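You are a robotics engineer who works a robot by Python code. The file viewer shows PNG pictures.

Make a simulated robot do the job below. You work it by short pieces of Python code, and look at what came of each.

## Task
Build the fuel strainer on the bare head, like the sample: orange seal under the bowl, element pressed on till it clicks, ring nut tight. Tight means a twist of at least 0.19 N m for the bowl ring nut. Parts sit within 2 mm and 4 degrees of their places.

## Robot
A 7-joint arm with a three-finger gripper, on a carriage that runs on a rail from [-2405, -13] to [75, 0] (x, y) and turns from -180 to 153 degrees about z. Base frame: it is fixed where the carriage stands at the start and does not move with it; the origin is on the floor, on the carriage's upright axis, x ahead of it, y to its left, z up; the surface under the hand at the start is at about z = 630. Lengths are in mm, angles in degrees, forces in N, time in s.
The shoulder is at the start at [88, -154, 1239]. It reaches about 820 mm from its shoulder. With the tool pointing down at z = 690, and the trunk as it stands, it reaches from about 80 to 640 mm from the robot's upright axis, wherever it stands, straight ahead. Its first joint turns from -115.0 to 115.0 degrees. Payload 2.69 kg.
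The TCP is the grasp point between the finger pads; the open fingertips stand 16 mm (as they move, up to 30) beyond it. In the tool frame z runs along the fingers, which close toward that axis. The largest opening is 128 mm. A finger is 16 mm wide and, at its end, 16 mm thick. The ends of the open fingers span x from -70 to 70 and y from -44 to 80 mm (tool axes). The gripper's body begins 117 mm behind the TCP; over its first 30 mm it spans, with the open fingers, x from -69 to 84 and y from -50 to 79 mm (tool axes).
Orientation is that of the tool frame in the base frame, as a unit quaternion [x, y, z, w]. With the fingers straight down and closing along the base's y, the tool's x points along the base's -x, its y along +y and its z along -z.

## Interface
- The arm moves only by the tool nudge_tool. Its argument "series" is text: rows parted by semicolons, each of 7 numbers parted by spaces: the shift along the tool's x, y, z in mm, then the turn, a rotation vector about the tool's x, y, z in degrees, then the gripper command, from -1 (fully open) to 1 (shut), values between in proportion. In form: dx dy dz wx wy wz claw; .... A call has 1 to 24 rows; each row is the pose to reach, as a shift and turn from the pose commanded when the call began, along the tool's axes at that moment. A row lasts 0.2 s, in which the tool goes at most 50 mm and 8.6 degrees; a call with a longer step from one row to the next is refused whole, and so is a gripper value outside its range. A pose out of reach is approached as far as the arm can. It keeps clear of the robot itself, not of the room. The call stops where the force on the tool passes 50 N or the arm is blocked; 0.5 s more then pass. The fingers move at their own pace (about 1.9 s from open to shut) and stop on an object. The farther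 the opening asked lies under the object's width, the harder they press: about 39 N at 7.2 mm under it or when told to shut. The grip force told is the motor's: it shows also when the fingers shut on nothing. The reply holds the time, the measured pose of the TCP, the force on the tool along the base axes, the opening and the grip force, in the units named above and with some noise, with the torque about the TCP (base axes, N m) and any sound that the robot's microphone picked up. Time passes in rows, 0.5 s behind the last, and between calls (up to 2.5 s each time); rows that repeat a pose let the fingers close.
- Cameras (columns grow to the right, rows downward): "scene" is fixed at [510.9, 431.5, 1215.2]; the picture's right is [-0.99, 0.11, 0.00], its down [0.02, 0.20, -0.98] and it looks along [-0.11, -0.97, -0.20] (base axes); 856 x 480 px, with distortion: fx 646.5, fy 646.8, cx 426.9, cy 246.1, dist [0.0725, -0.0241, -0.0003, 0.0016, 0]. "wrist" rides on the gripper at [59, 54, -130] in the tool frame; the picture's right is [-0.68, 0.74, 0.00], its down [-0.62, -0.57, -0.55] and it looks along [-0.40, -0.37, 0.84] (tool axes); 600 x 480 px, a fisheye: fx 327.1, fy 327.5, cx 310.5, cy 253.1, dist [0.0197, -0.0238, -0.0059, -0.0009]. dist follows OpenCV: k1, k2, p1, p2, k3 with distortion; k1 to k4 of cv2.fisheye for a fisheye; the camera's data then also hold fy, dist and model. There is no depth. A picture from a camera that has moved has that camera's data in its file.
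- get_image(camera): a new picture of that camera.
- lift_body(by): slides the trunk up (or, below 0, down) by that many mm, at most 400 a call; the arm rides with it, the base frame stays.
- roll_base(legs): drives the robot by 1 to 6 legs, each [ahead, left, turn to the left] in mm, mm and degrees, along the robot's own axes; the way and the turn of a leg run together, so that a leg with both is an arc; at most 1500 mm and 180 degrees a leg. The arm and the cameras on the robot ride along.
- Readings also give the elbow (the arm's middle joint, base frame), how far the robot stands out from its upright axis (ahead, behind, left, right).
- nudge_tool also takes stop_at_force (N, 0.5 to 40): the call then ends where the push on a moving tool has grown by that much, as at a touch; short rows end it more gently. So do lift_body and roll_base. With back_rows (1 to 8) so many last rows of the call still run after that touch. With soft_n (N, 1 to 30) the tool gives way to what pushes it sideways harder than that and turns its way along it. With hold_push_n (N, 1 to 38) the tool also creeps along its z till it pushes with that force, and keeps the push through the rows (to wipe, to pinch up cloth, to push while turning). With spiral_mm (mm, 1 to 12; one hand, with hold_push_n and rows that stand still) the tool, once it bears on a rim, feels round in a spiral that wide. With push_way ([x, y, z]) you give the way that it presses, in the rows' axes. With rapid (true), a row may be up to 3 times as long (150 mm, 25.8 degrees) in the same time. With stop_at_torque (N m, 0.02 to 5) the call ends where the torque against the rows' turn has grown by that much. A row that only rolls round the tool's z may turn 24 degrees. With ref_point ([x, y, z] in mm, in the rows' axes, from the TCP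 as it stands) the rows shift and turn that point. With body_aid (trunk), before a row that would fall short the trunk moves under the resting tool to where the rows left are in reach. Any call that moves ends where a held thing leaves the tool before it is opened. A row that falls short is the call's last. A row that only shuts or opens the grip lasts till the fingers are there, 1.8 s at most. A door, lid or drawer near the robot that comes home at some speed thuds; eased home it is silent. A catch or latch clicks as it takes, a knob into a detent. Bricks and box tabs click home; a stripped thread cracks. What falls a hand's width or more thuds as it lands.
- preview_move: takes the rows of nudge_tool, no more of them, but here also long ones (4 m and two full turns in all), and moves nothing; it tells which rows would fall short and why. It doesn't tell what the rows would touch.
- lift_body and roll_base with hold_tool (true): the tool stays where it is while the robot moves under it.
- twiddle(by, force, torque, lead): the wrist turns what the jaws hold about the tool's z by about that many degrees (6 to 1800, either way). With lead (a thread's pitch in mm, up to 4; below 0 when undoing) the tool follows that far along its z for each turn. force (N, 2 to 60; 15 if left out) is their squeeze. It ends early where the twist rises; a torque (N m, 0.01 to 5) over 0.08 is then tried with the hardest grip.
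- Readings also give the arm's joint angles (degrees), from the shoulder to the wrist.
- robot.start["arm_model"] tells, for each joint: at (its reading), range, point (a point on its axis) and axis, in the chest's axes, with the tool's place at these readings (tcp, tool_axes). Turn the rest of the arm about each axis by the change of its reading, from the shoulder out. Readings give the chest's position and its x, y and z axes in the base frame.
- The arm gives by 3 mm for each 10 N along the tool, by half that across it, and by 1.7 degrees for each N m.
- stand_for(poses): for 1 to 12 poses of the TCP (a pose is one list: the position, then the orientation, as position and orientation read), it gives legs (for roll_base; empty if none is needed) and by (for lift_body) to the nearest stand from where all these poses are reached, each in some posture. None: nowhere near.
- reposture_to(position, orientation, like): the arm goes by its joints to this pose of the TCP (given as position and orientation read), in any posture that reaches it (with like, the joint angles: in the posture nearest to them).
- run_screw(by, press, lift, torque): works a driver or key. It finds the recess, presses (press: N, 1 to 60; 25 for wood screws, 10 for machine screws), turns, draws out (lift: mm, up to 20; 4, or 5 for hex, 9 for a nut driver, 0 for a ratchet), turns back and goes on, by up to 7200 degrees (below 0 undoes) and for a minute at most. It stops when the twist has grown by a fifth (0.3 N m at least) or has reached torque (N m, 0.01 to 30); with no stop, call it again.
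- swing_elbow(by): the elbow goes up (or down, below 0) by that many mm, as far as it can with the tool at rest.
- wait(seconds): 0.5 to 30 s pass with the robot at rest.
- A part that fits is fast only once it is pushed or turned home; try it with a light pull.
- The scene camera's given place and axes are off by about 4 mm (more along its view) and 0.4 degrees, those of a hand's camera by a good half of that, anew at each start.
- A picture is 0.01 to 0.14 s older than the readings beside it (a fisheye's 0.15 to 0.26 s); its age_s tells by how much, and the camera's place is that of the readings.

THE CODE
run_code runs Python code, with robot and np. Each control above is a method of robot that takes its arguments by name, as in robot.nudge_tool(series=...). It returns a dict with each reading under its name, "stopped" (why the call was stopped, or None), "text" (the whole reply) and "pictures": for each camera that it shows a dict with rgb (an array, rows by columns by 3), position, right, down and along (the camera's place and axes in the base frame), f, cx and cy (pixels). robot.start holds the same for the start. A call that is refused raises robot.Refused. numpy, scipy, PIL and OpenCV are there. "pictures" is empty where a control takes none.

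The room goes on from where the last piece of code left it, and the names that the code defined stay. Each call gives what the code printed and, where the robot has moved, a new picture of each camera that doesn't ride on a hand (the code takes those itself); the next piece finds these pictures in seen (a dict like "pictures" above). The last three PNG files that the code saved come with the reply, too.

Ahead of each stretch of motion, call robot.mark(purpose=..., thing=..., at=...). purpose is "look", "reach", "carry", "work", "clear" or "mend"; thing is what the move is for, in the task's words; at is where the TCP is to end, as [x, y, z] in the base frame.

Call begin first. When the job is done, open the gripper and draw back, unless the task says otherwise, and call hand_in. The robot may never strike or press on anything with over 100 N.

Request:
begin()

```text
The code runs in /workdir/runs/start0.
time: 0.0
position: [95.0, -483.4, 1190.3]
orientation: [0.0, 1.0, 0.0, 0.0]
ft_force: [0.7, -0.9, 0.8]
ft_torque: [-0.01, 0.01, 0.0]
opening: 127.9
gripper_force: 0.1
joint angles: [79.7, 9.2, 13.6, 99.7, -22.3, 78.8, -111.2]
elbow: [90.6, -255.2, 1526.7]
trunk travel left (down, up): [-876.0, 114.0]
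robot x, y, heading: [-1.1, -1.5, -0.1]
stands out: [286.0, 2616.0, 237.0, 537.0]
chest position: [-0.0, 0.4, 1258.7]
chest axes: [[1.0, 0.0, 0.0], [0.0, 1.0, 0.0], [0.0, 0.0, 1.0]]
at 0 s; pictures: scene
```

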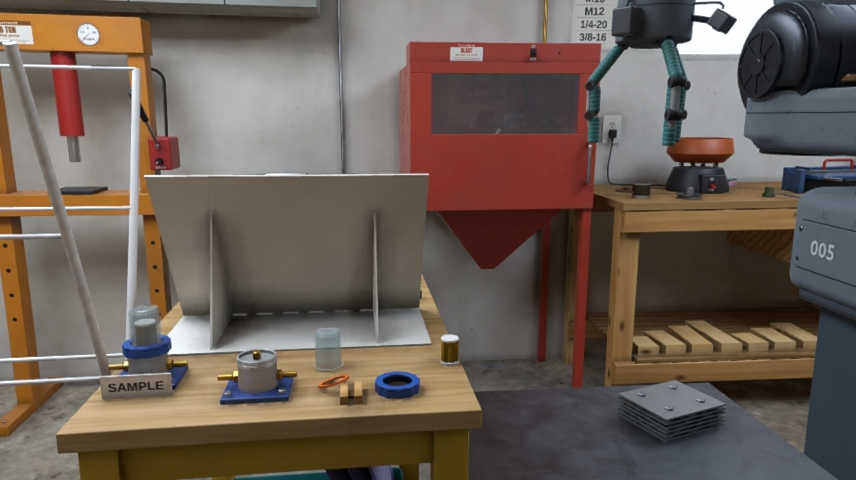

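```python
from PIL import Image
import cv2, json
s=robot.start
for k,v in s.items():
    if k not in('pictures',): print(k,':',v)
for k,v in s['pictures'].items():
    print(k,{a:b for a,b in v.items() if a!='rgb'})
p=s['pictures']['scene']
def crop(pic,box,sc,name):
    a=pic['rgb'] if isinstance(pic,dict) else pic
    im=Image.fromarray(a).crop(box); im=im.resize((int(im.width*sc),int(im.height*sc)),Image.BICUBIC); im.save(name)
crop(p,(80,290,300,420),6,'a.png')
crop(p,(290,310,490,430),6,'b.png')
w=robot.get_image(camera='wrist')
print(w.keys()); print({a:b for a,b in w['pictures']['wrist'].items() if a!='rgb'})
crop(w['pictures']['wrist'],(0,0,600,480),2,'c.png')
```

```text
stopped : None
text : time: 0.0
position: [95.0, -483.4, 1190.3]
orientation: [0.0, 1.0, 0.0, 0.0]
ft_force: [0.7, -0.9, 0.8]
ft_torque: [-0.01, 0.01, 0.0]
opening: 127.9
gripper_force: 0.1
joint angles: [79.7, 9.2, 13.6, 99.7, -22.3, 78.8, -111.2]
elbow: [90.6, -255.2, 1526.7]
trunk travel left (down, up): [-876.0, 114.0]
robot x, y, heading: [-1.1, -1.5, -0.1]
stands out: [286.0, 2616.0, 237.0, 537.0]
chest position: [-0.0, 0.4, 1258.7]
chest axes: [[1.0, 0.0, 0.0], [0.0, 1.0, 0.0], [0.0, 0.0, 1.0]]
time : 0.0
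position : [95.0, -483.4, 1190.3]
orientation : [0.0, 1.0, 0.0, 0.0]
ft_force : [0.7, -0.9, 0.8]
ft_torque : [-0.01, 0.01, 0.0]
opening : 127.9
gripper_force : 0.1
joint angles : [79.7, 9.2, 13.6, 99.7, -22.3, 78.8, -111.2]
elbow : [90.6, -255.2, 1526.7]
trunk travel left (down, up) : [-876.0, 114.0]
robot x, y, heading : [-1.1, -1.5, -0.1]
stands out : [286.0, 2616.0, 237.0, 537.0]
chest position : [-0.0, 0.4, 1258.7]
chest axes : [[1.0, 0.0, 0.0], [0.0, 1.0, 0.0], [0.0, 0.0, 1.0]]
arm_model : {'at': [79.73, 9.2, 13.63, 99.73, -22.32, 78.75, -111.24], 'range': [[-112.0, 112.0], [-135.0, 135.0], [-18.0, 155.0], [2.0, 147.0], [-164.0, 164.0], [-164.0, 164.0], [-172.0, 172.0]], 'point': [[60.0, 0.0, -100.0], [88.0, -154.5, -20.0], [88.0, -154.5, 0.0], [89.9, -256.3, 270.9], [91.4, -338.6, 273.5], [94.2, -484.1, 210.7], [94.2, -484.1, 140.7]], 'axis': [[0.0, 0.0, -1.0], [0.0, 0.0, -1.0], [0.9998, 0.0187, 0.0], [0.9998, 0.0187, 0.0], [0.0172, -0.9179, -0.3964], [0.8071, -0.3138, -0.5001], [0.0, 0.0, -1.0]], 'slides': [False, False, False, False, False, False, False], 'tcp': [94.2, -484.1, -69.3], 'tool_axes': [[-1.0, 0.0001, 0.0], [0.0001, 1.0, 0.0], [0.0, 0.0, -1.0]]}
scene {'position': array([ 510.9,  431.5, 1215.2]), 'right': array([-0.994 ,  0.1097,  0.    ]), 'down': array([ 0.0217,  0.1963, -0.9803]), 'along': array([-0.1076, -0.9744, -0.1975]), 'f': 646.5, 'cx': 426.9, 'cy': 246.1, 'fy': 646.8, 'dist': array([ 0.0725, -0.0241, -0.0003,  0.0016,  0.    ]), 'model': 'radial', 'age_s': 0.037}
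wrist {'position': array([  34.1, -429.3, 1319.6]), 'right': array([0.6763, 0.7367, 0.0011]), 'down': array([ 0.616 , -0.5662,  0.5477]), 'along': array([ 0.4042, -0.3697, -0.8367]), 'f': 327.1, 'cx': 310.5, 'cy': 253.1, 'fy': 327.5, 'dist': array([ 0.0197, -0.0238, -0.0059, -0.0009]), 'model': 'fisheye', 'age_s': 0.178}
dict_keys(['stopped', 'text', 'taken', 'pictures'])
{'position': array([  34.1, -429.3, 1319.6]), 'right': array([0.6763, 0.7367, 0.0011]), 'down': array([ 0.616 , -0.5662,  0.5477]), 'along': array([ 0.4042, -0.3697, -0.8367]), 'f': 327.1, 'cx': 310.5, 'cy': 253.1, 'fy': 327.5, 'dist': array([ 0.0197, -0.0238, -0.0059, -0.0009]), 'model': 'fisheye', 'age_s': 0.178}
at 0 s; pictures: a.png, b.png, c.png
```

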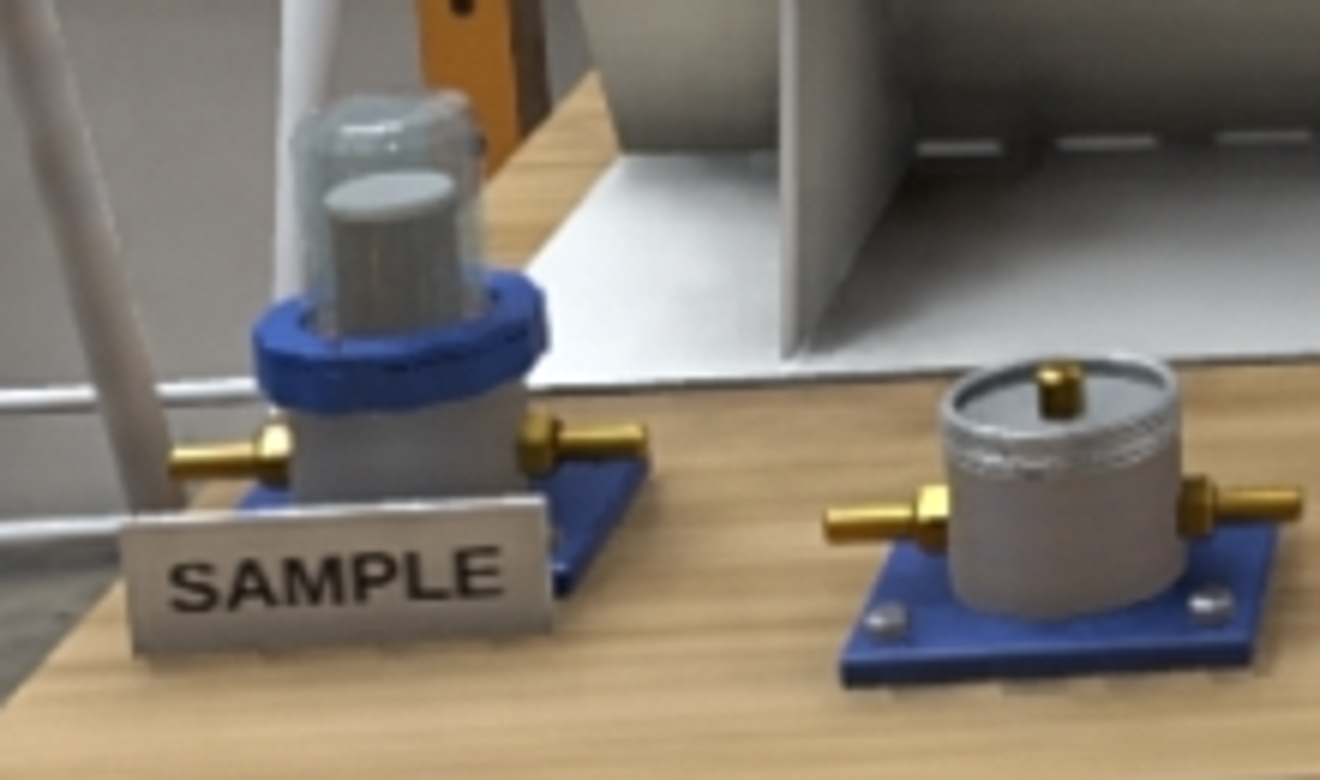

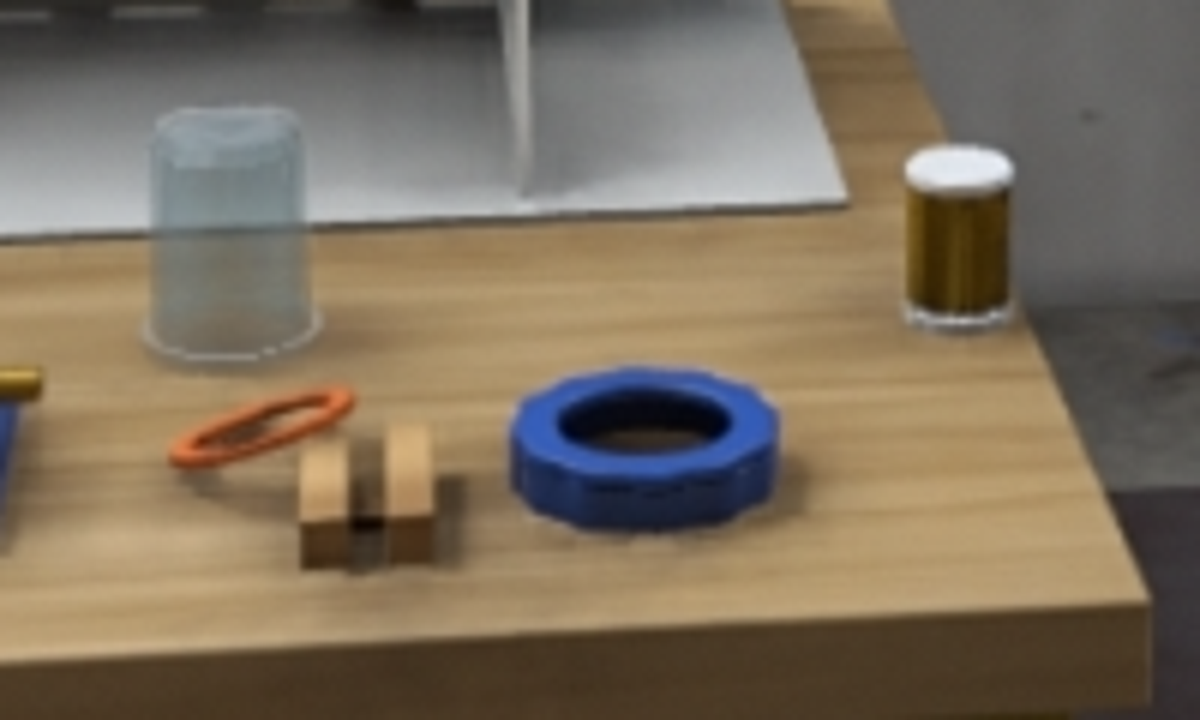

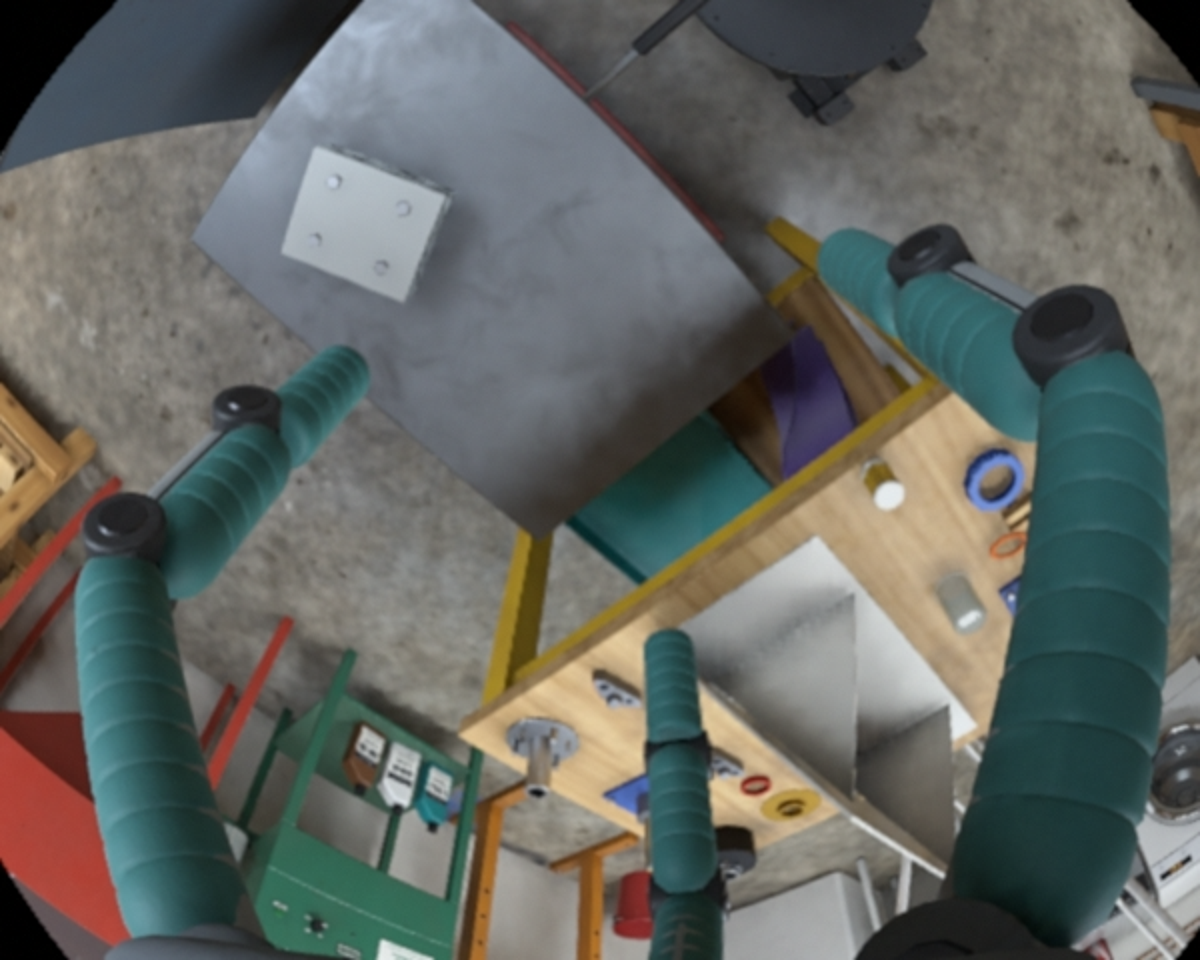

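```python
from scipy.spatial.transform import Rotation as R
def camR(p): return np.array([p['right'],p['down'],p['along']]).T
def Kof(p): return np.array([[p['f'],0,p['cx']],[0,p['fy'],p['cy']],[0,0,1.]])
def ray(p,u,v):
    pts=np.array([[[u,v]]],float)
    if p['model']=='fisheye': n=cv2.fisheye.undistortPoints(pts,Kof(p),np.array(p['dist']))[0,0]
    else: n=cv2.undistortPoints(pts,Kof(p),np.array(p['dist']))[0,0]
    d=camR(p)@np.array([n[0],n[1],1.]); return np.array(p['position'],float),d/np.linalg.norm(d)
def proj(p,X):
    X=np.atleast_2d(np.array(X,float)); c=(X-np.array(p['position']))@np.linalg.inv(camR(p)).T
    if p['model']=='fisheye':
        r=np.hypot(c[:,0],c[:,1]); th=np.arctan2(r,c[:,2]); k=p['dist']
        td=th*(1+k[0]*th**2+k[1]*th**4+k[2]*th**6+k[3]*th**8); s=td/np.maximum(r,1e-9)
        return np.c_[p['f']*c[:,0]*s+p['cx'],p['fy']*c[:,1]*s+p['cy']]
    return cv2.projectPoints(c.reshape(-1,1,3),np.zeros(3),np.zeros(3),Kof(p),np.array(p['dist']))[0].reshape(-1,2)
def onz(p,u,v,z):
    o,d=ray(p,u,v); return o+d*(z-o[2])/d[2]
def tri(obs):
    A=np.zeros((3,3));b=np.zeros(3);rs=[ray(*o) for o in obs]
    for o,d in rs:
        M=np.eye(3)-np.outer(d,d);A+=M;b+=M@o
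    X=np.linalg.solve(A,b); return X,[round(float(np.linalg.norm(np.cross(X-o,d))),2) for o,d in rs]
def shot(cam,n=6):
    ps=[robot.get_image(camera=cam)['pictures'][cam] for _ in range(n)]
    p=dict(ps[-1]); p['rgb']=np.clip(np.mean([q['rgb'].astype(float) for q in ps],0)+.5,0,255).astype(np.uint8)
    for k in('position','right','down','along'): p[k]=np.mean([q[k] for q in ps],0)
    return p
np.set_printoptions(precision=2,suppress=True)
S0=shot('scene',12); W0=shot('wrist',12)
crop(S0,(305,360,375,415),16,'a.png')
crop(W0,(420,210,530,330),9,'b.png')
crop(S0,(210,335,305,410),12,'c.png')
print('elem top',tri([(S0,449.5,337.7),(W0,444,247.3)]))
print('nut top',tri([(S0,397,379.5),(W0,497.5,239.5)]))
print('bowl top',tri([(S0,327.5,331),(W0,484,309)]))
print('corner',tri([(S0,430.7,343.5),(W0,408.5,268)]))
print('seal',tri([(S0,333.2,380.7),(W0,504.5,272)]))
print(robot.wait.__doc__)
```

```text
elem top (array([ 378.27, -450.98,  898.41]), [3.02, 3.02])
nut top (array([ 458.97, -363.68,  873.68]), [4.72, 4.72])
bowl top (array([ 552.25, -453.95,  912.8 ]), [4.19, 4.19])
corner (array([ 397.57, -525.24,  864.01]), [2.32, 2.32])
seal (array([ 543.53, -380.37,  870.05]), [3.1, 3.1])
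None
at 0 s; pictures: a.png, b.png, c.png
```

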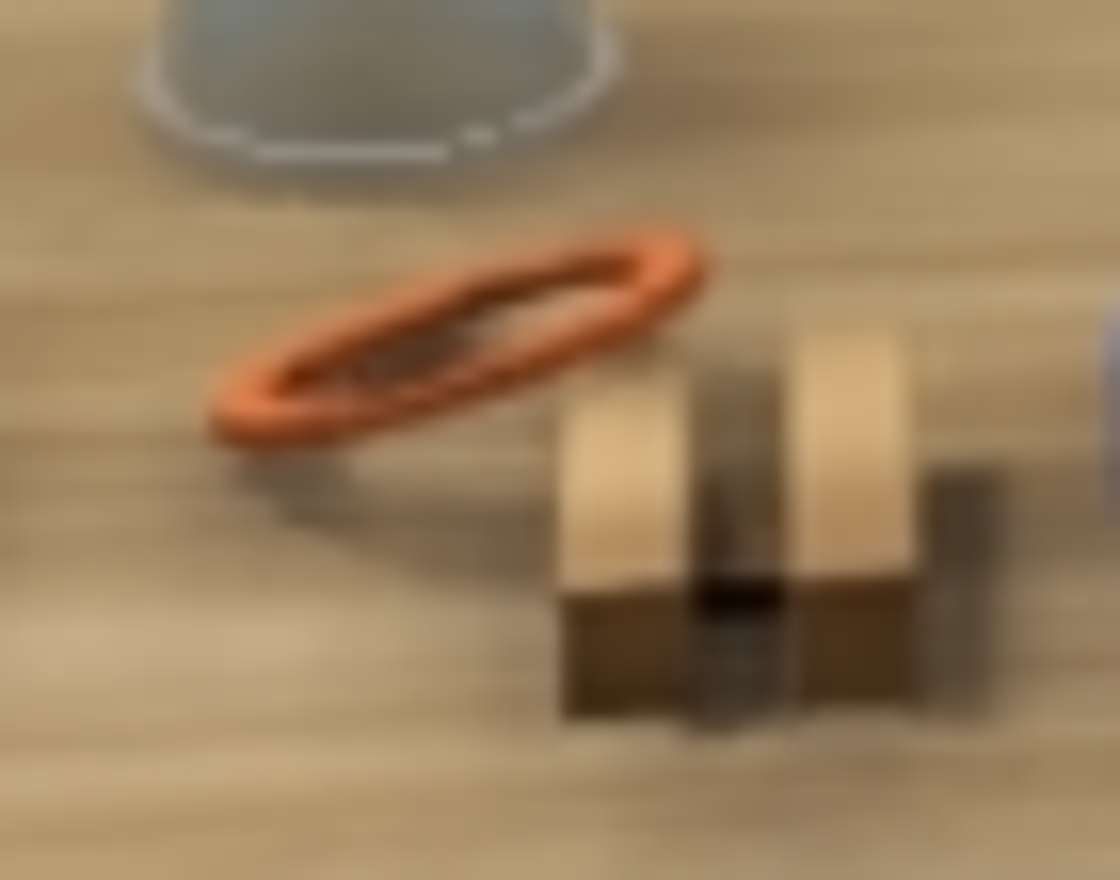

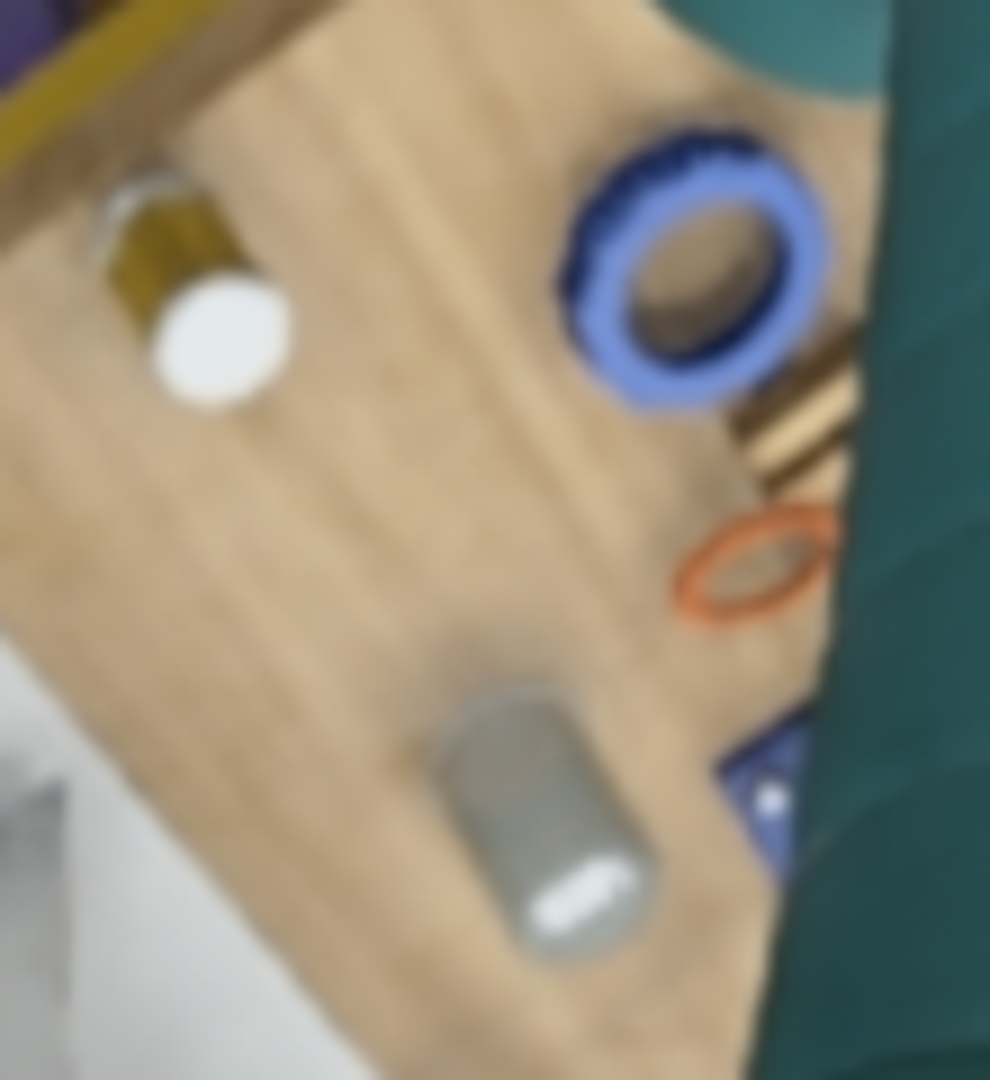

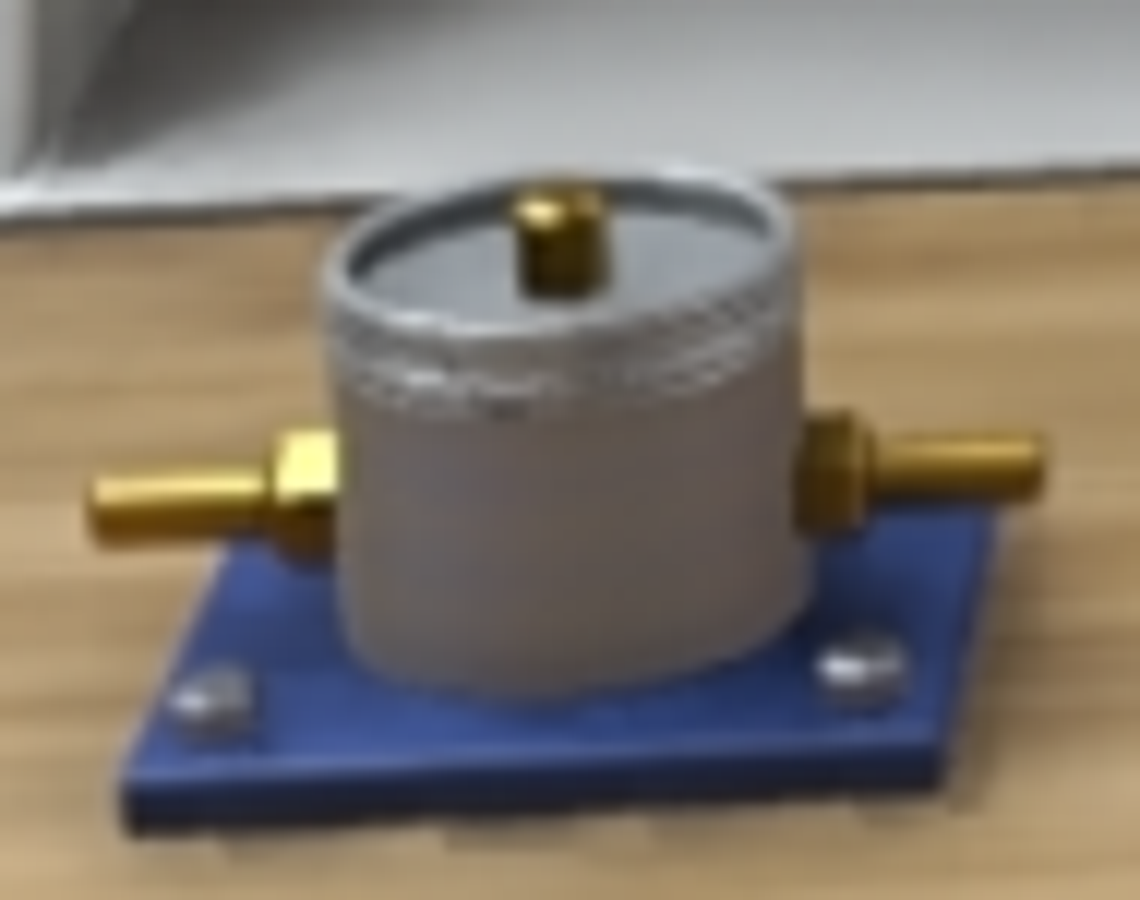

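```python
crop(S0,(570,0,750,160),6,'a.png')
crop(W0,(110,150,210,250),9,'b.png')
ZT=860
for n,(u,v,z) in dict(head_top=(257,356.3,908),plateFL=(220.3,404.3,ZT),plateFR=(288.7,400.8,ZT),tableFR=(481,410,ZT),tableFL=(57,435,ZT),blkFL=(340,405,ZT),blkFR=(362.5,404.3,ZT),sample=(146,345,915),boardL=(183,316,ZT),boardR=(419,307,ZT),signL=(102,399,ZT),signR=(172,395,ZT)).items():
    print(n,onz(S0,u,v,z))
for n,(u,v) in dict(c1=(97,119),c2=(270,269),c3=(396,167)).items(): print(n,onz(W0,u,v,630))
o,d=ray(S0,429,174); 
for y in(-540,-600,-650): print(o+d*(y-o[1])/d[1])
AM=s['arm_model']
def fk(q):
    T=np.eye(4);pts=[]
    for i in range(7):
        a=np.array(AM['axis'][i]);a/=np.linalg.norm(a);p0=np.array(AM['point'][i])
        pts.append(T[:3,:3]@p0+T[:3,3])
        Ri=R.from_rotvec(a*np.radians(q[i]-AM['at'][i])).as_matrix();Ti=np.eye(4);Ti[:3,:3]=Ri;Ti[:3,3]=p0-Ri@p0;T=T@Ti
    return T[:3,:3]@np.array(AM['tcp'])+T[:3,3],T[:3,:3]@np.array(AM['tool_axes']).T,np.array(pts)
R0=R.from_quat([0,1,0,0])
def Ryaw(a): return R.from_euler('z',a,degrees=True)*R0
P=[[640,-385,915],[640,-385,1020],[543,-380,885],[378,-451,890],[552,-454,900],[459,-364,885],[378,-451,1000]]
for yaw in(0,90):
    print(robot.stand_for(poses=[p+list(Ryaw(yaw).as_quat()) for p in P]))
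```

```text
head_top [ 642.65 -387.95  908.  ]
plateFL [ 684.41 -353.69  860.  ]
plateFR [ 600.72 -353.16  860.  ]
tableFR [ 363.3  -300.03  860.  ]
tableFL [ 849.51 -297.32  860.  ]
blkFL [ 535.91 -333.13  860.  ]
blkFR [ 507.95 -331.84  860.  ]
sample [ 791.08 -430.06  915.  ]
boardL [ 823.87 -736.05  860.  ]
boardR [ 396.4  -741.99  860.  ]
signL [ 835.57 -389.52  860.  ]
signR [ 751.47 -390.04  860.  ]
c1 [-253.61 -849.76  630.  ]
c2 [ 332.1  -845.62  630.  ]
c3 [ 327.34 -438.11  630.  ]
[ 400.45 -540.   1129.03]
[ 393.63 -600.   1123.71]
[ 387.95 -650.   1119.27]
{'stopped': None, 'text': 'legs: None\nby: None', 'legs': None, 'by': None, 'pictures': {}}
{'stopped': None, 'text': 'legs: None\nby: None', 'legs': None, 'by': None, 'pictures': {}}
at 0 s; pictures: scene, a.png, b.png
```

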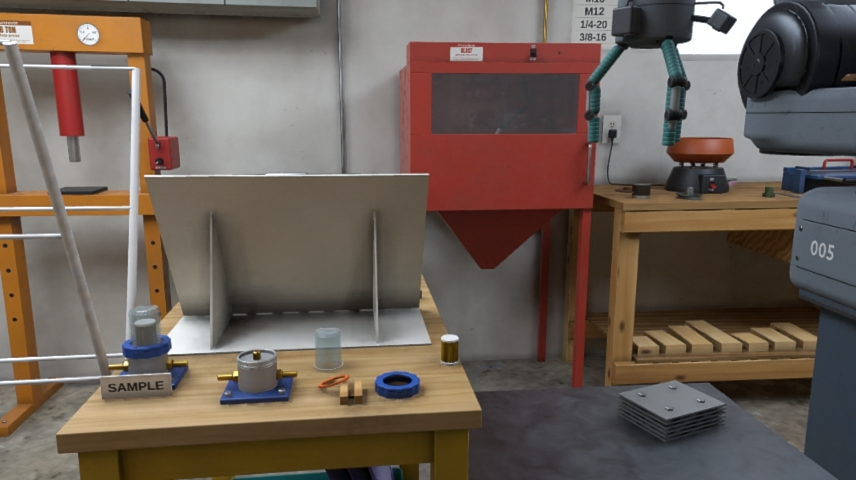

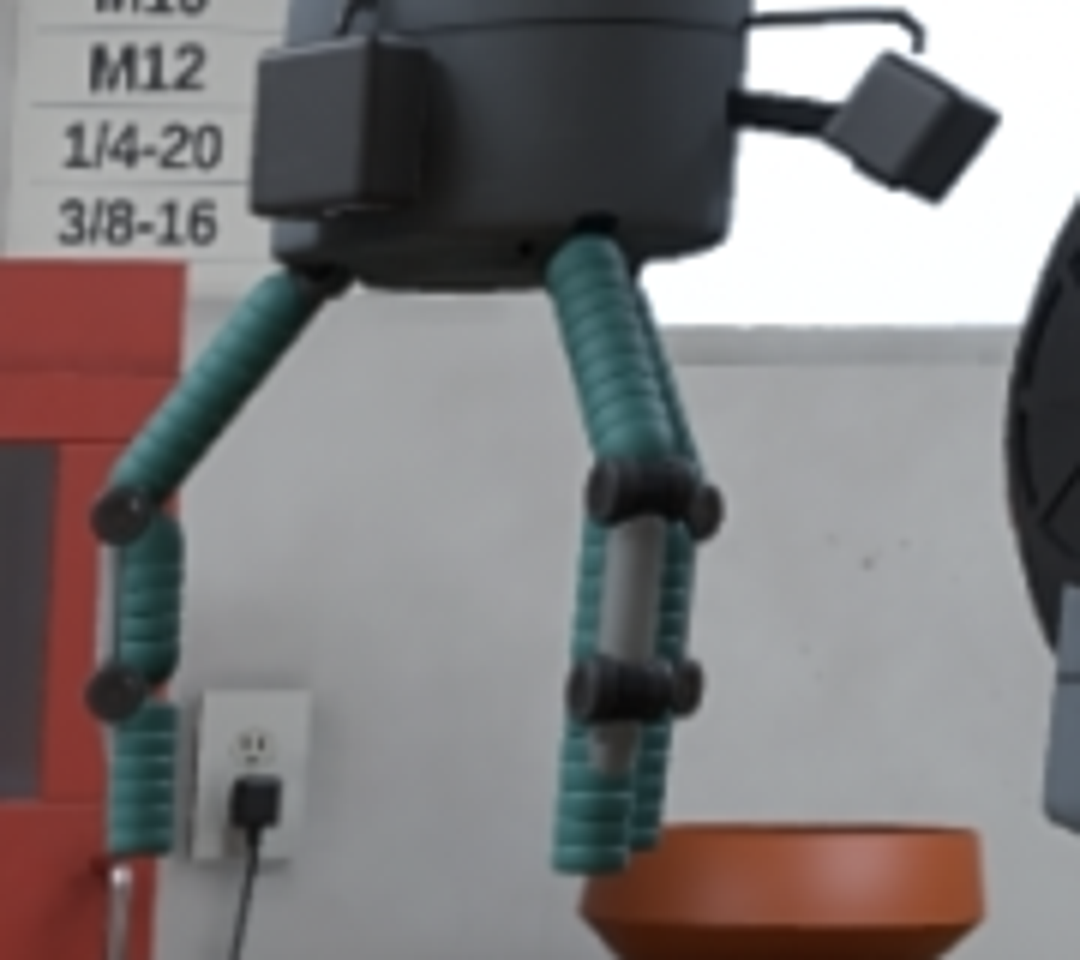

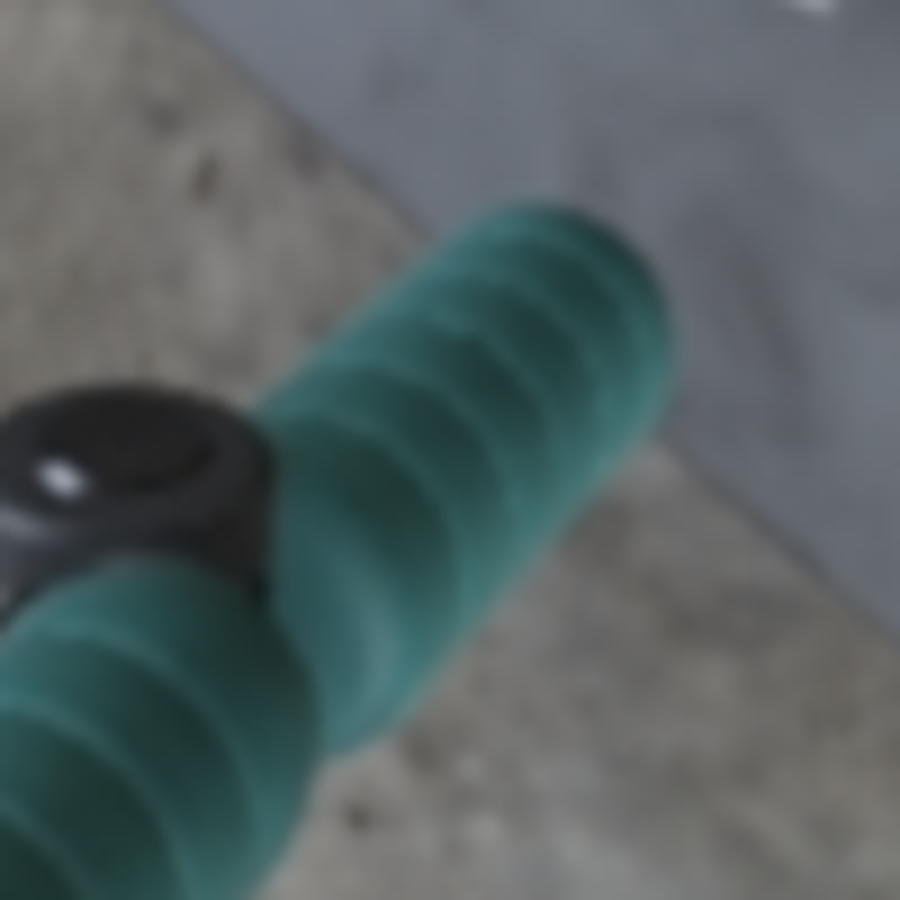

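```python
for p in P:
    print(p,[robot.stand_for(poses=[p+list(Ryaw(yaw).as_quat())])['text'].replace('\n',' ') for yaw in (0,90,180,-90)])
def rowfor(p0,r0,p,r,c):
    d=r0.inv().apply(np.array(p,float)-p0); w=(r0.inv()*r).as_rotvec(degrees=True)
    return ' '.join('%.3f'%x for x in list(d)+list(w)+[c])
p0=np.array(s['position'])
for p in P:
    print(p,robot.preview_move(series=rowfor(p0,R0,p,Ryaw(45),-1))['text'])
```

```text
[640, -385, 915] ['legs: None by: None', 'legs: None by: None', 'legs: None by: None', 'legs: None by: None']
[640, -385, 1020] ['legs: None by: None', 'legs: None by: None', 'legs: None by: None', 'legs: None by: None']
[543, -380, 885] ['legs: [[72.4, 0.4, 0.0]] by: -100.0', 'legs: [[72.4, 0.4, 0.0]] by: -100.0', 'legs: [[72.4, 0.4, 0.0]] by: -100.0', 'legs: [[72.4, 0.4, 0.0]] by: -100.0']
[378, -451, 890] ['legs: [] by: 0.0', 'legs: [] by: 0.0', 'legs: [] by: 0.0', 'legs: [] by: 0.0']
[552, -454, 900] ['legs: [[72.4, 0.4, 0.0]] by: 0.0', 'legs: [[72.4, 0.4, 0.0]] by: 0.0', 'legs: [[72.4, 0.4, 0.0]] by: 0.0', 'legs: [[72.4, 0.4, 0.0]] by: 0.0']
[459, -364, 885] ['legs: [] by: 0.0', 'legs: [] by: 0.0', 'legs: [] by: 0.0', 'legs: [] by: 0.0']
[378, -451, 1000] ['legs: [] by: 0.0', 'legs: [] by: 0.0', 'legs: [] by: 0.0', 'legs: [] by: 0.0']
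[640, -385, 915] would fall short: row 1 (row 1: the arm can't take that pose from this posture; short by 24.0 mm and 2.0 degrees; no clear posture reaches the last pose from here; it does with the tool turned by [-11.0, -11.0, 0.0] degrees about the base axes; with body_aid the robot looks for a place from which the rows are in reach)
[640, -385, 1020] would fall short: row 1 (row 1: the arm is stretched; short by 22.0 mm and 2.0 degrees; no clear posture reaches the last pose from here; it does with the tool turned by [-11.0, -11.0, 0.0] degrees about the base axes; with body_aid the robot looks for a place from which the rows are in reach)
[543, -380, 885] every row is in reach
[378, -451, 890] every row is in reach
[552, -454, 900] every row is in reach
[459, -364, 885] every row is in reach
[378, -451, 1000] every row is in reach
at 0 s; pictures: scene
```

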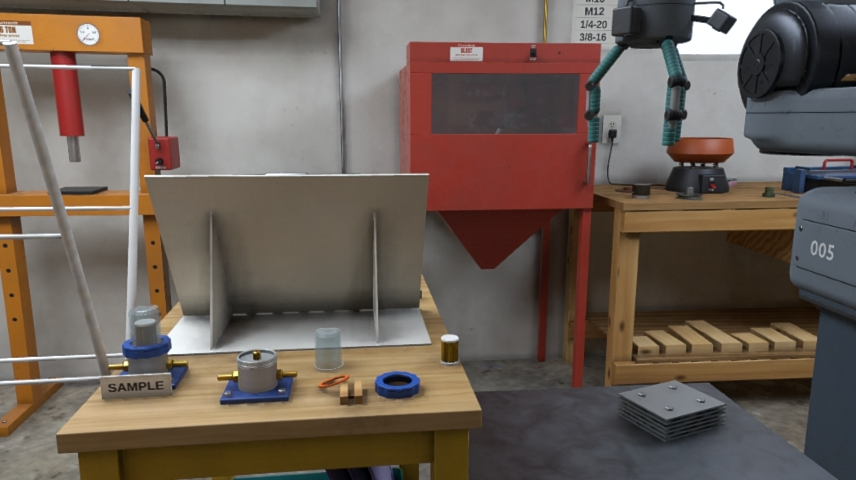

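```python
from scipy.optimize import least_squares
from scipy.spatial import cKDTree
def circ(c,n,r,N=180):
    n=np.array(n,float);n/=np.linalg.norm(n);a=np.cross([0,1,0],n);a/=np.linalg.norm(a);b=np.cross(n,a)
    t=np.linspace(0,2*np.pi,N,endpoint=False); return np.array(c)+r*(np.outer(np.cos(t),a)+np.outer(np.sin(t),b))
def orange(p,box,th):
    a=p['rgb'].astype(float); m=(a[...,0]-a[...,1])/(a[...,0]+a[...,1]+1)
    M=np.zeros(m.shape,bool);M[box[1]:box[3],box[0]:box[2]]=True
    v,u=np.nonzero((m>th)&M); return np.c_[u,v].astype(float)
o1=orange(S0,(315,370,352,390),.24);o2=orange(W0,(492,263,514,282),.17);print(len(o1),len(o2))
def res(x):
    out=[]
    for p,o,sh in((S0,o1,0),(W0,o2,np.array([0,0,0.]))):
        q=proj(p,circ(x[:3],[x[3],x[4],1],x[5],720))+(x[6:8] if p is W0 else 0)
        out.append(cKDTree(q).query(o)[0])
    return np.r_[np.concatenate(out),x[6:8]*.05]
f=least_squares(res,[543,-380,870,.3,-.1,19,0,0],diff_step=None,x_scale=[1,1,1,.05,.05,1,1,1]);print(f.x,np.degrees(np.arctan(np.hypot(*f.x[3:5]))))
def overlay(p,curves,box,sc,name,gain=1.):
    a=np.clip(p['rgb']*gain,0,255).astype(np.uint8)
    im=Image.fromarray(a).crop(box); im=np.array(im.resize((int(im.width*sc),int(im.height*sc)),Image.BICUBIC))
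    cols=[(0,255,0),(255,0,255),(255,255,0),(0,255,255),(255,0,0),(0,0,255)]
    for i,c in enumerate(curves):
        q=(proj(p,c)-box[:2]+.5)*sc-.5
        for u,v in q: 
            if abs(u)<1e4 and abs(v)<1e4: cv2.circle(im,(int(round(u)),int(round(v))),1,cols[i%6],-1)
    if name: Image.fromarray(im).save(name)
    return im
c=circ(f.x[:3],[f.x[3],f.x[4],1],f.x[5])
overlay(S0,[c],(305,360,375,415),12,'a.png');overlay(W0,[c],(470,240,530,300),12,'b.png')
def tips(pos,rot,op,dz): 
    return [circ(pos+rot.apply([(op/2+8)*np.cos(a),(op/2+8)*np.sin(a),dz]),rot.apply([0,0,1]),8,40) for a in np.radians([90,210,330])]
overlay(W0,tips(p0,R0,128,16),(0,0,600,480),2,'c.png');
```

```text
149 107
[ 542.81 -329.09  893.87    0.28   -0.24   18.12  -27.28    6.99] 20.174946940064352
at 0 s; pictures: a.png, b.png, c.png
```

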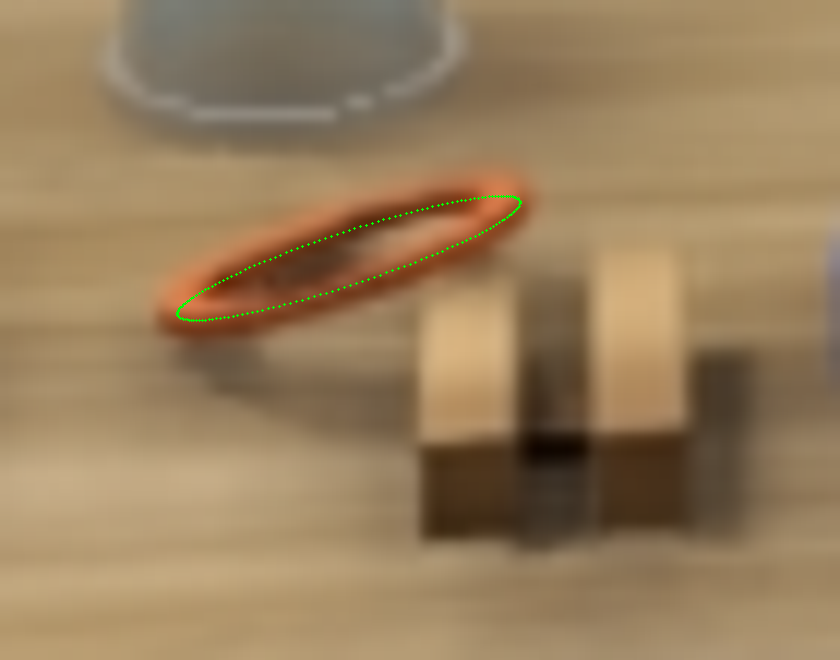

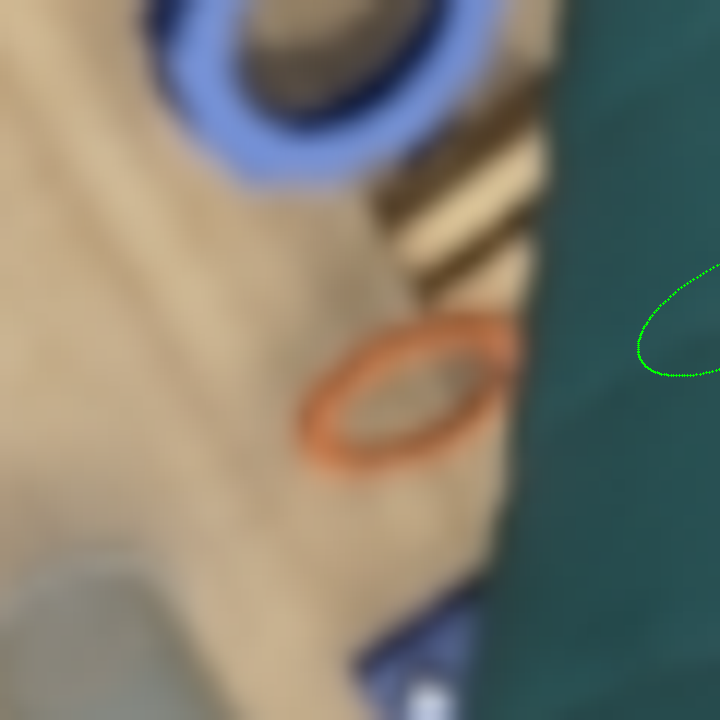

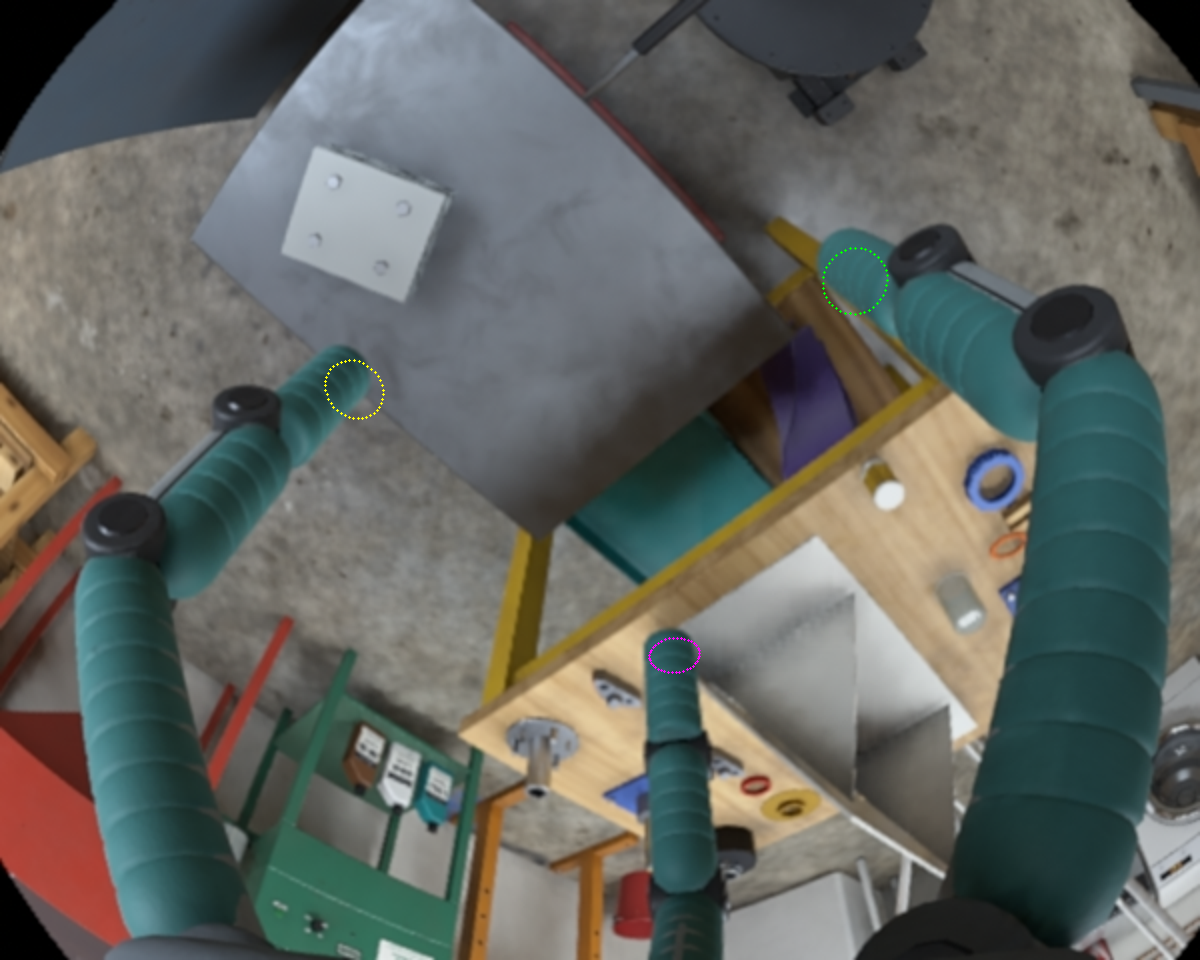

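```python
robot.mark(purpose='reach',thing='orange seal',at=[543,-385,895])
r=robot.roll_base(legs=[[74,0,0],[0,0,-33]],hold_tool=True); print(r['text'])
print([robot.get_image(camera='wrist')['pictures']['wrist']['position'] for i in range(4)])
print(robot.get_image(camera='wrist')['text'])
```

```text
time: 6.7
position: [101.7, -484.0, 1189.7]
orientation: [-0.006, 1.0, -0.001, -0.001]
ft_force: [0.1, 0.6, -0.4]
ft_torque: [-0.02, -0.02, -0.03]
opening: 127.9
gripper_force: 0.1
joint angles: [61.9, -1.9, 7.2, 108.6, -21.3, 75.6, -113.8]
elbow: [108.9, -262.0, 1538.1]
trunk travel left (down, up): [-876.0, 114.0]
robot x, y, heading: [74.7, -1.7, -32.0]
stands out: [370.0, 2340.0, 237.0, 1534.0]
chest position: [72.4, -0.4, 1257.7]
chest axes: [[0.8493, -0.5279, 0.0], [0.5279, 0.8493, 0.0001], [0.0, -0.0001, 1.0]]
[array([  41.7, -431. , 1320. ]), array([  41.7, -431. , 1320. ]), array([  41.7, -431. , 1320. ]), array([  41.7, -431. , 1320. ])]
taken
at 7 s; pictures: scene
```

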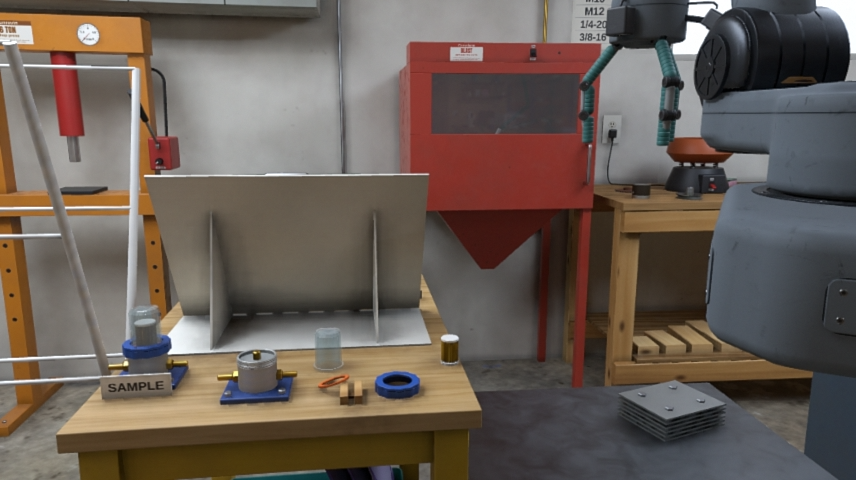

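```python
LOG=[]
def upd(r):
    global cur,pos,rot
    cur=r;pos=np.array(r['position'],float);rot=R.from_quat(r['orientation']);LOG.append({k:v for k,v in r.items() if k!='pictures'})
upd(r); cpos=pos.copy(); crot=rot; cclaw=-1.
def claw(op): return float(np.clip(1-2*op/128.,-1,1))
def yawof(r_): 
    return (r_*R0.inv()).as_euler('ZYX',degrees=True)
def brief(r):
    print('stopped:',r['stopped']); 
    print('\n'.join(l for l in r['text'].split('\n') if not l.startswith(('elbow','trunk','robot x','stands','chest axes','orientation'))))
    print('yaw',yawof(rot)[0].round(2),'tool z',np.round(rot.apply([0,0,1]),4).tolist(),'cmd',cpos)
from scipy.interpolate import PchipInterpolator
def plan(wps,r1=None,op=None,v=42.,w=7.,rspan=(0,1),cspan=(0,1),rnd=25.,nmin=2):
    r1=crot if r1 is None else r1; c1=cclaw if op is None else claw(op)
    Pw=[cpos]+[np.array(x,float) for x in wps]; pts=[Pw[0]]
    for i in range(1,len(Pw)-1):
        a,b,c=Pw[i-1],Pw[i],Pw[i+1]; la=np.linalg.norm(b-a);lc=np.linalg.norm(c-b)
        A=b+(a-b)/la*min(rnd,la*(.5 if i>1 else .9));C=b+(c-b)/lc*min(rnd,lc*(.5 if i<len(Pw)-2 else .9))
        for t in np.linspace(0,1,12): pts.append((1-t)**2*A+2*t*(1-t)*b+t*t*C)
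    pts.append(Pw[-1]);pts=np.array(pts);sl=np.r_[0,np.cumsum(np.linalg.norm(np.diff(pts,axis=0),axis=1)+1e-9)]
    rv=(crot.inv()*r1).as_rotvec()
    for n in range(nmin,25):
        vel=np.minimum(1,np.minimum(np.arange(n)+.7,n-np.arange(n)-.3)/2.5);u=np.cumsum(vel)/vel.sum()
        ur=np.clip((u-rspan[0])/(rspan[1]-rspan[0]),0,1);uc=np.clip((u-cspan[0])/(cspan[1]-cspan[0]),0,1)
        if np.diff(np.r_[0,u]).max()*sl[-1]<=v and np.diff(np.r_[0,ur]).max()*np.degrees(np.linalg.norm(rv))<=w: break
    return [(np.array([np.interp(a*sl[-1],sl,pts[:,k]) for k in range(3)]),crot*R.from_rotvec(rv*b),cclaw+(c1-cclaw)*c) for a,b,c in zip(u,ur,uc)]
def ser(rows): return '; '.join(rowfor(cpos,crot,*x) for x in rows)
def run(rows,quiet=False,**kw):
    global cpos,crot,cclaw
    r=robot.nudge_tool(series=ser(rows),**kw); upd(r)
    cpos,crot,cclaw=np.array(rows[-1][0],float),rows[-1][1],rows[-1][2]
    if r['stopped'] or 'hold_push_n' in kw or 'soft_n' in kw: cpos=pos.copy()
    if not quiet: brief(r)
    return r
def prev(rows): 
    t=robot.preview_move(series=ser(rows))['text']; print(len(rows),t); return t.startswith('every row')
rows=plan([[300,-420,1110],[450,-390,1010]],Ryaw(52),op=64,rnd=100)
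if prev(rows):
    run(rows)
    W1=shot('wrist');S1=shot('scene');P1=(pos.copy(),rot,cur['opening'])
    crop(W1,(0,0,600,480),2,'a.png')
```

```text
12 every row is in reach
stopped: None
time: 9.7
position: [449.0, -389.9, 1008.8]
ft_force: [1.4, -0.4, 0.6]
ft_torque: [0.02, 0.01, 0.02]
opening: 65.6
gripper_force: 0.0
joint angles: [28.5, -18.5, 34.3, 116.7, -8.3, 33.8, -102.6]
joints allow a turn about the tool's z of: [300.0, -70.0]
chest position: [72.3, -0.3, 1257.7]
yaw 51.8 tool z [0.0001, 0.0045, -1.0] cmd [ 450. -390. 1010.]
at 10 s; pictures: scene, a.png
```

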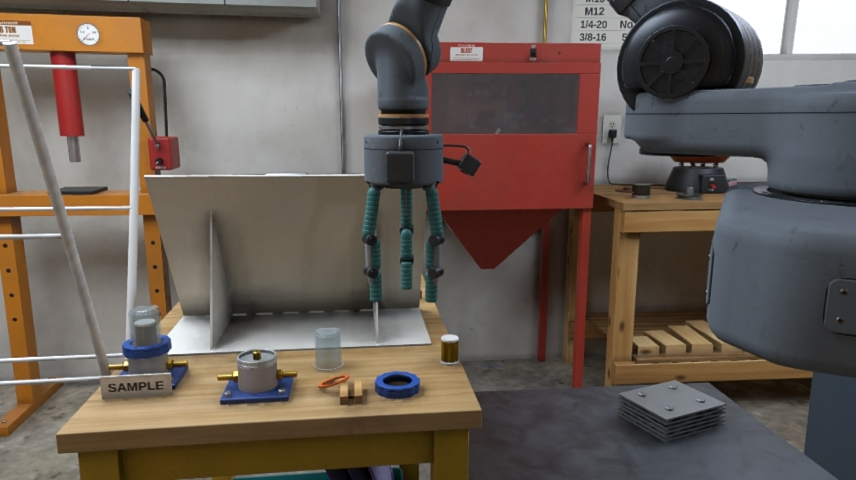

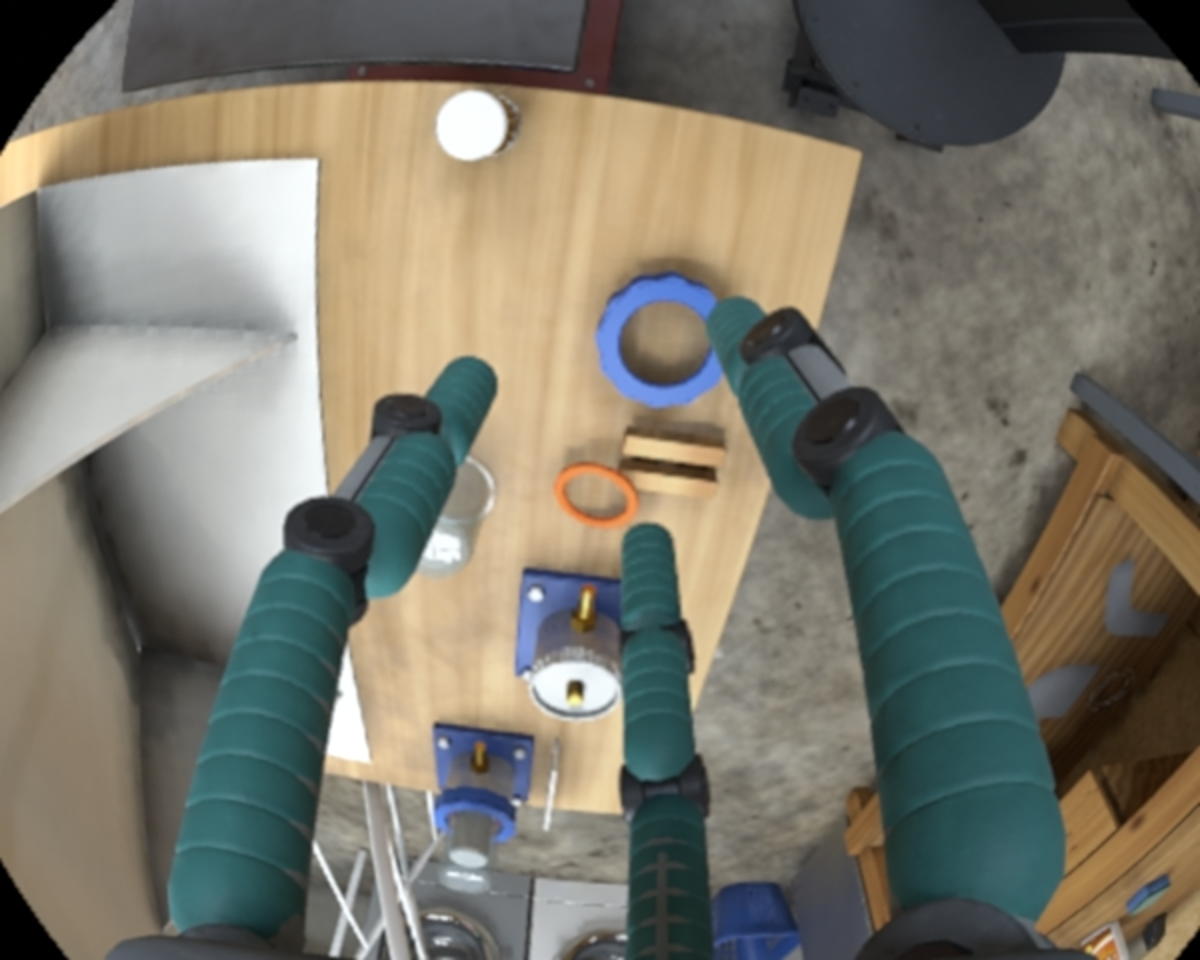

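```python
crop(W1,(265,200,375,280),11,'a.png')
crop(W1,(245,275,325,370),11,'b.png')
overlay(S1,tips(pos,rot,65.6,28),(350,220,460,320),10,'c.png');
print({a:b for a,b in W1.items() if a!='rgb'})
for W_,(pp,rr) in((W0,(p0,R0)),(W1,P1[:2])):
    print(rr.inv().apply(W_['position']-pp), np.round(rr.inv().as_matrix()@camR(W_),4).tolist())
```

```text
{'position': array([ 370.2, -402.8, 1140.3]), 'right': array([-0.16,  0.99,  0.01]), 'down': array([0.83, 0.13, 0.55]), 'along': array([ 0.54,  0.09, -0.84]), 'f': 327.1, 'cx': 310.5, 'cy': 253.1, 'fy': 327.5, 'dist': array([ 0.02, -0.02, -0.01, -0.  ]), 'model': 'fisheye', 'age_s': 0.185}
[  60.9   54.1 -129.3] [[-0.6763, -0.616, -0.4042], [0.7367, -0.5662, -0.3697], [-0.0011, -0.5477, 0.8367]]
[  58.4    54.3  -131.56] [[-0.6774, -0.6146, -0.4042], [0.7357, -0.5665, -0.3713], [-0.0007, -0.5489, 0.8359]]
at 10 s; pictures: a.png, b.png, c.png
```

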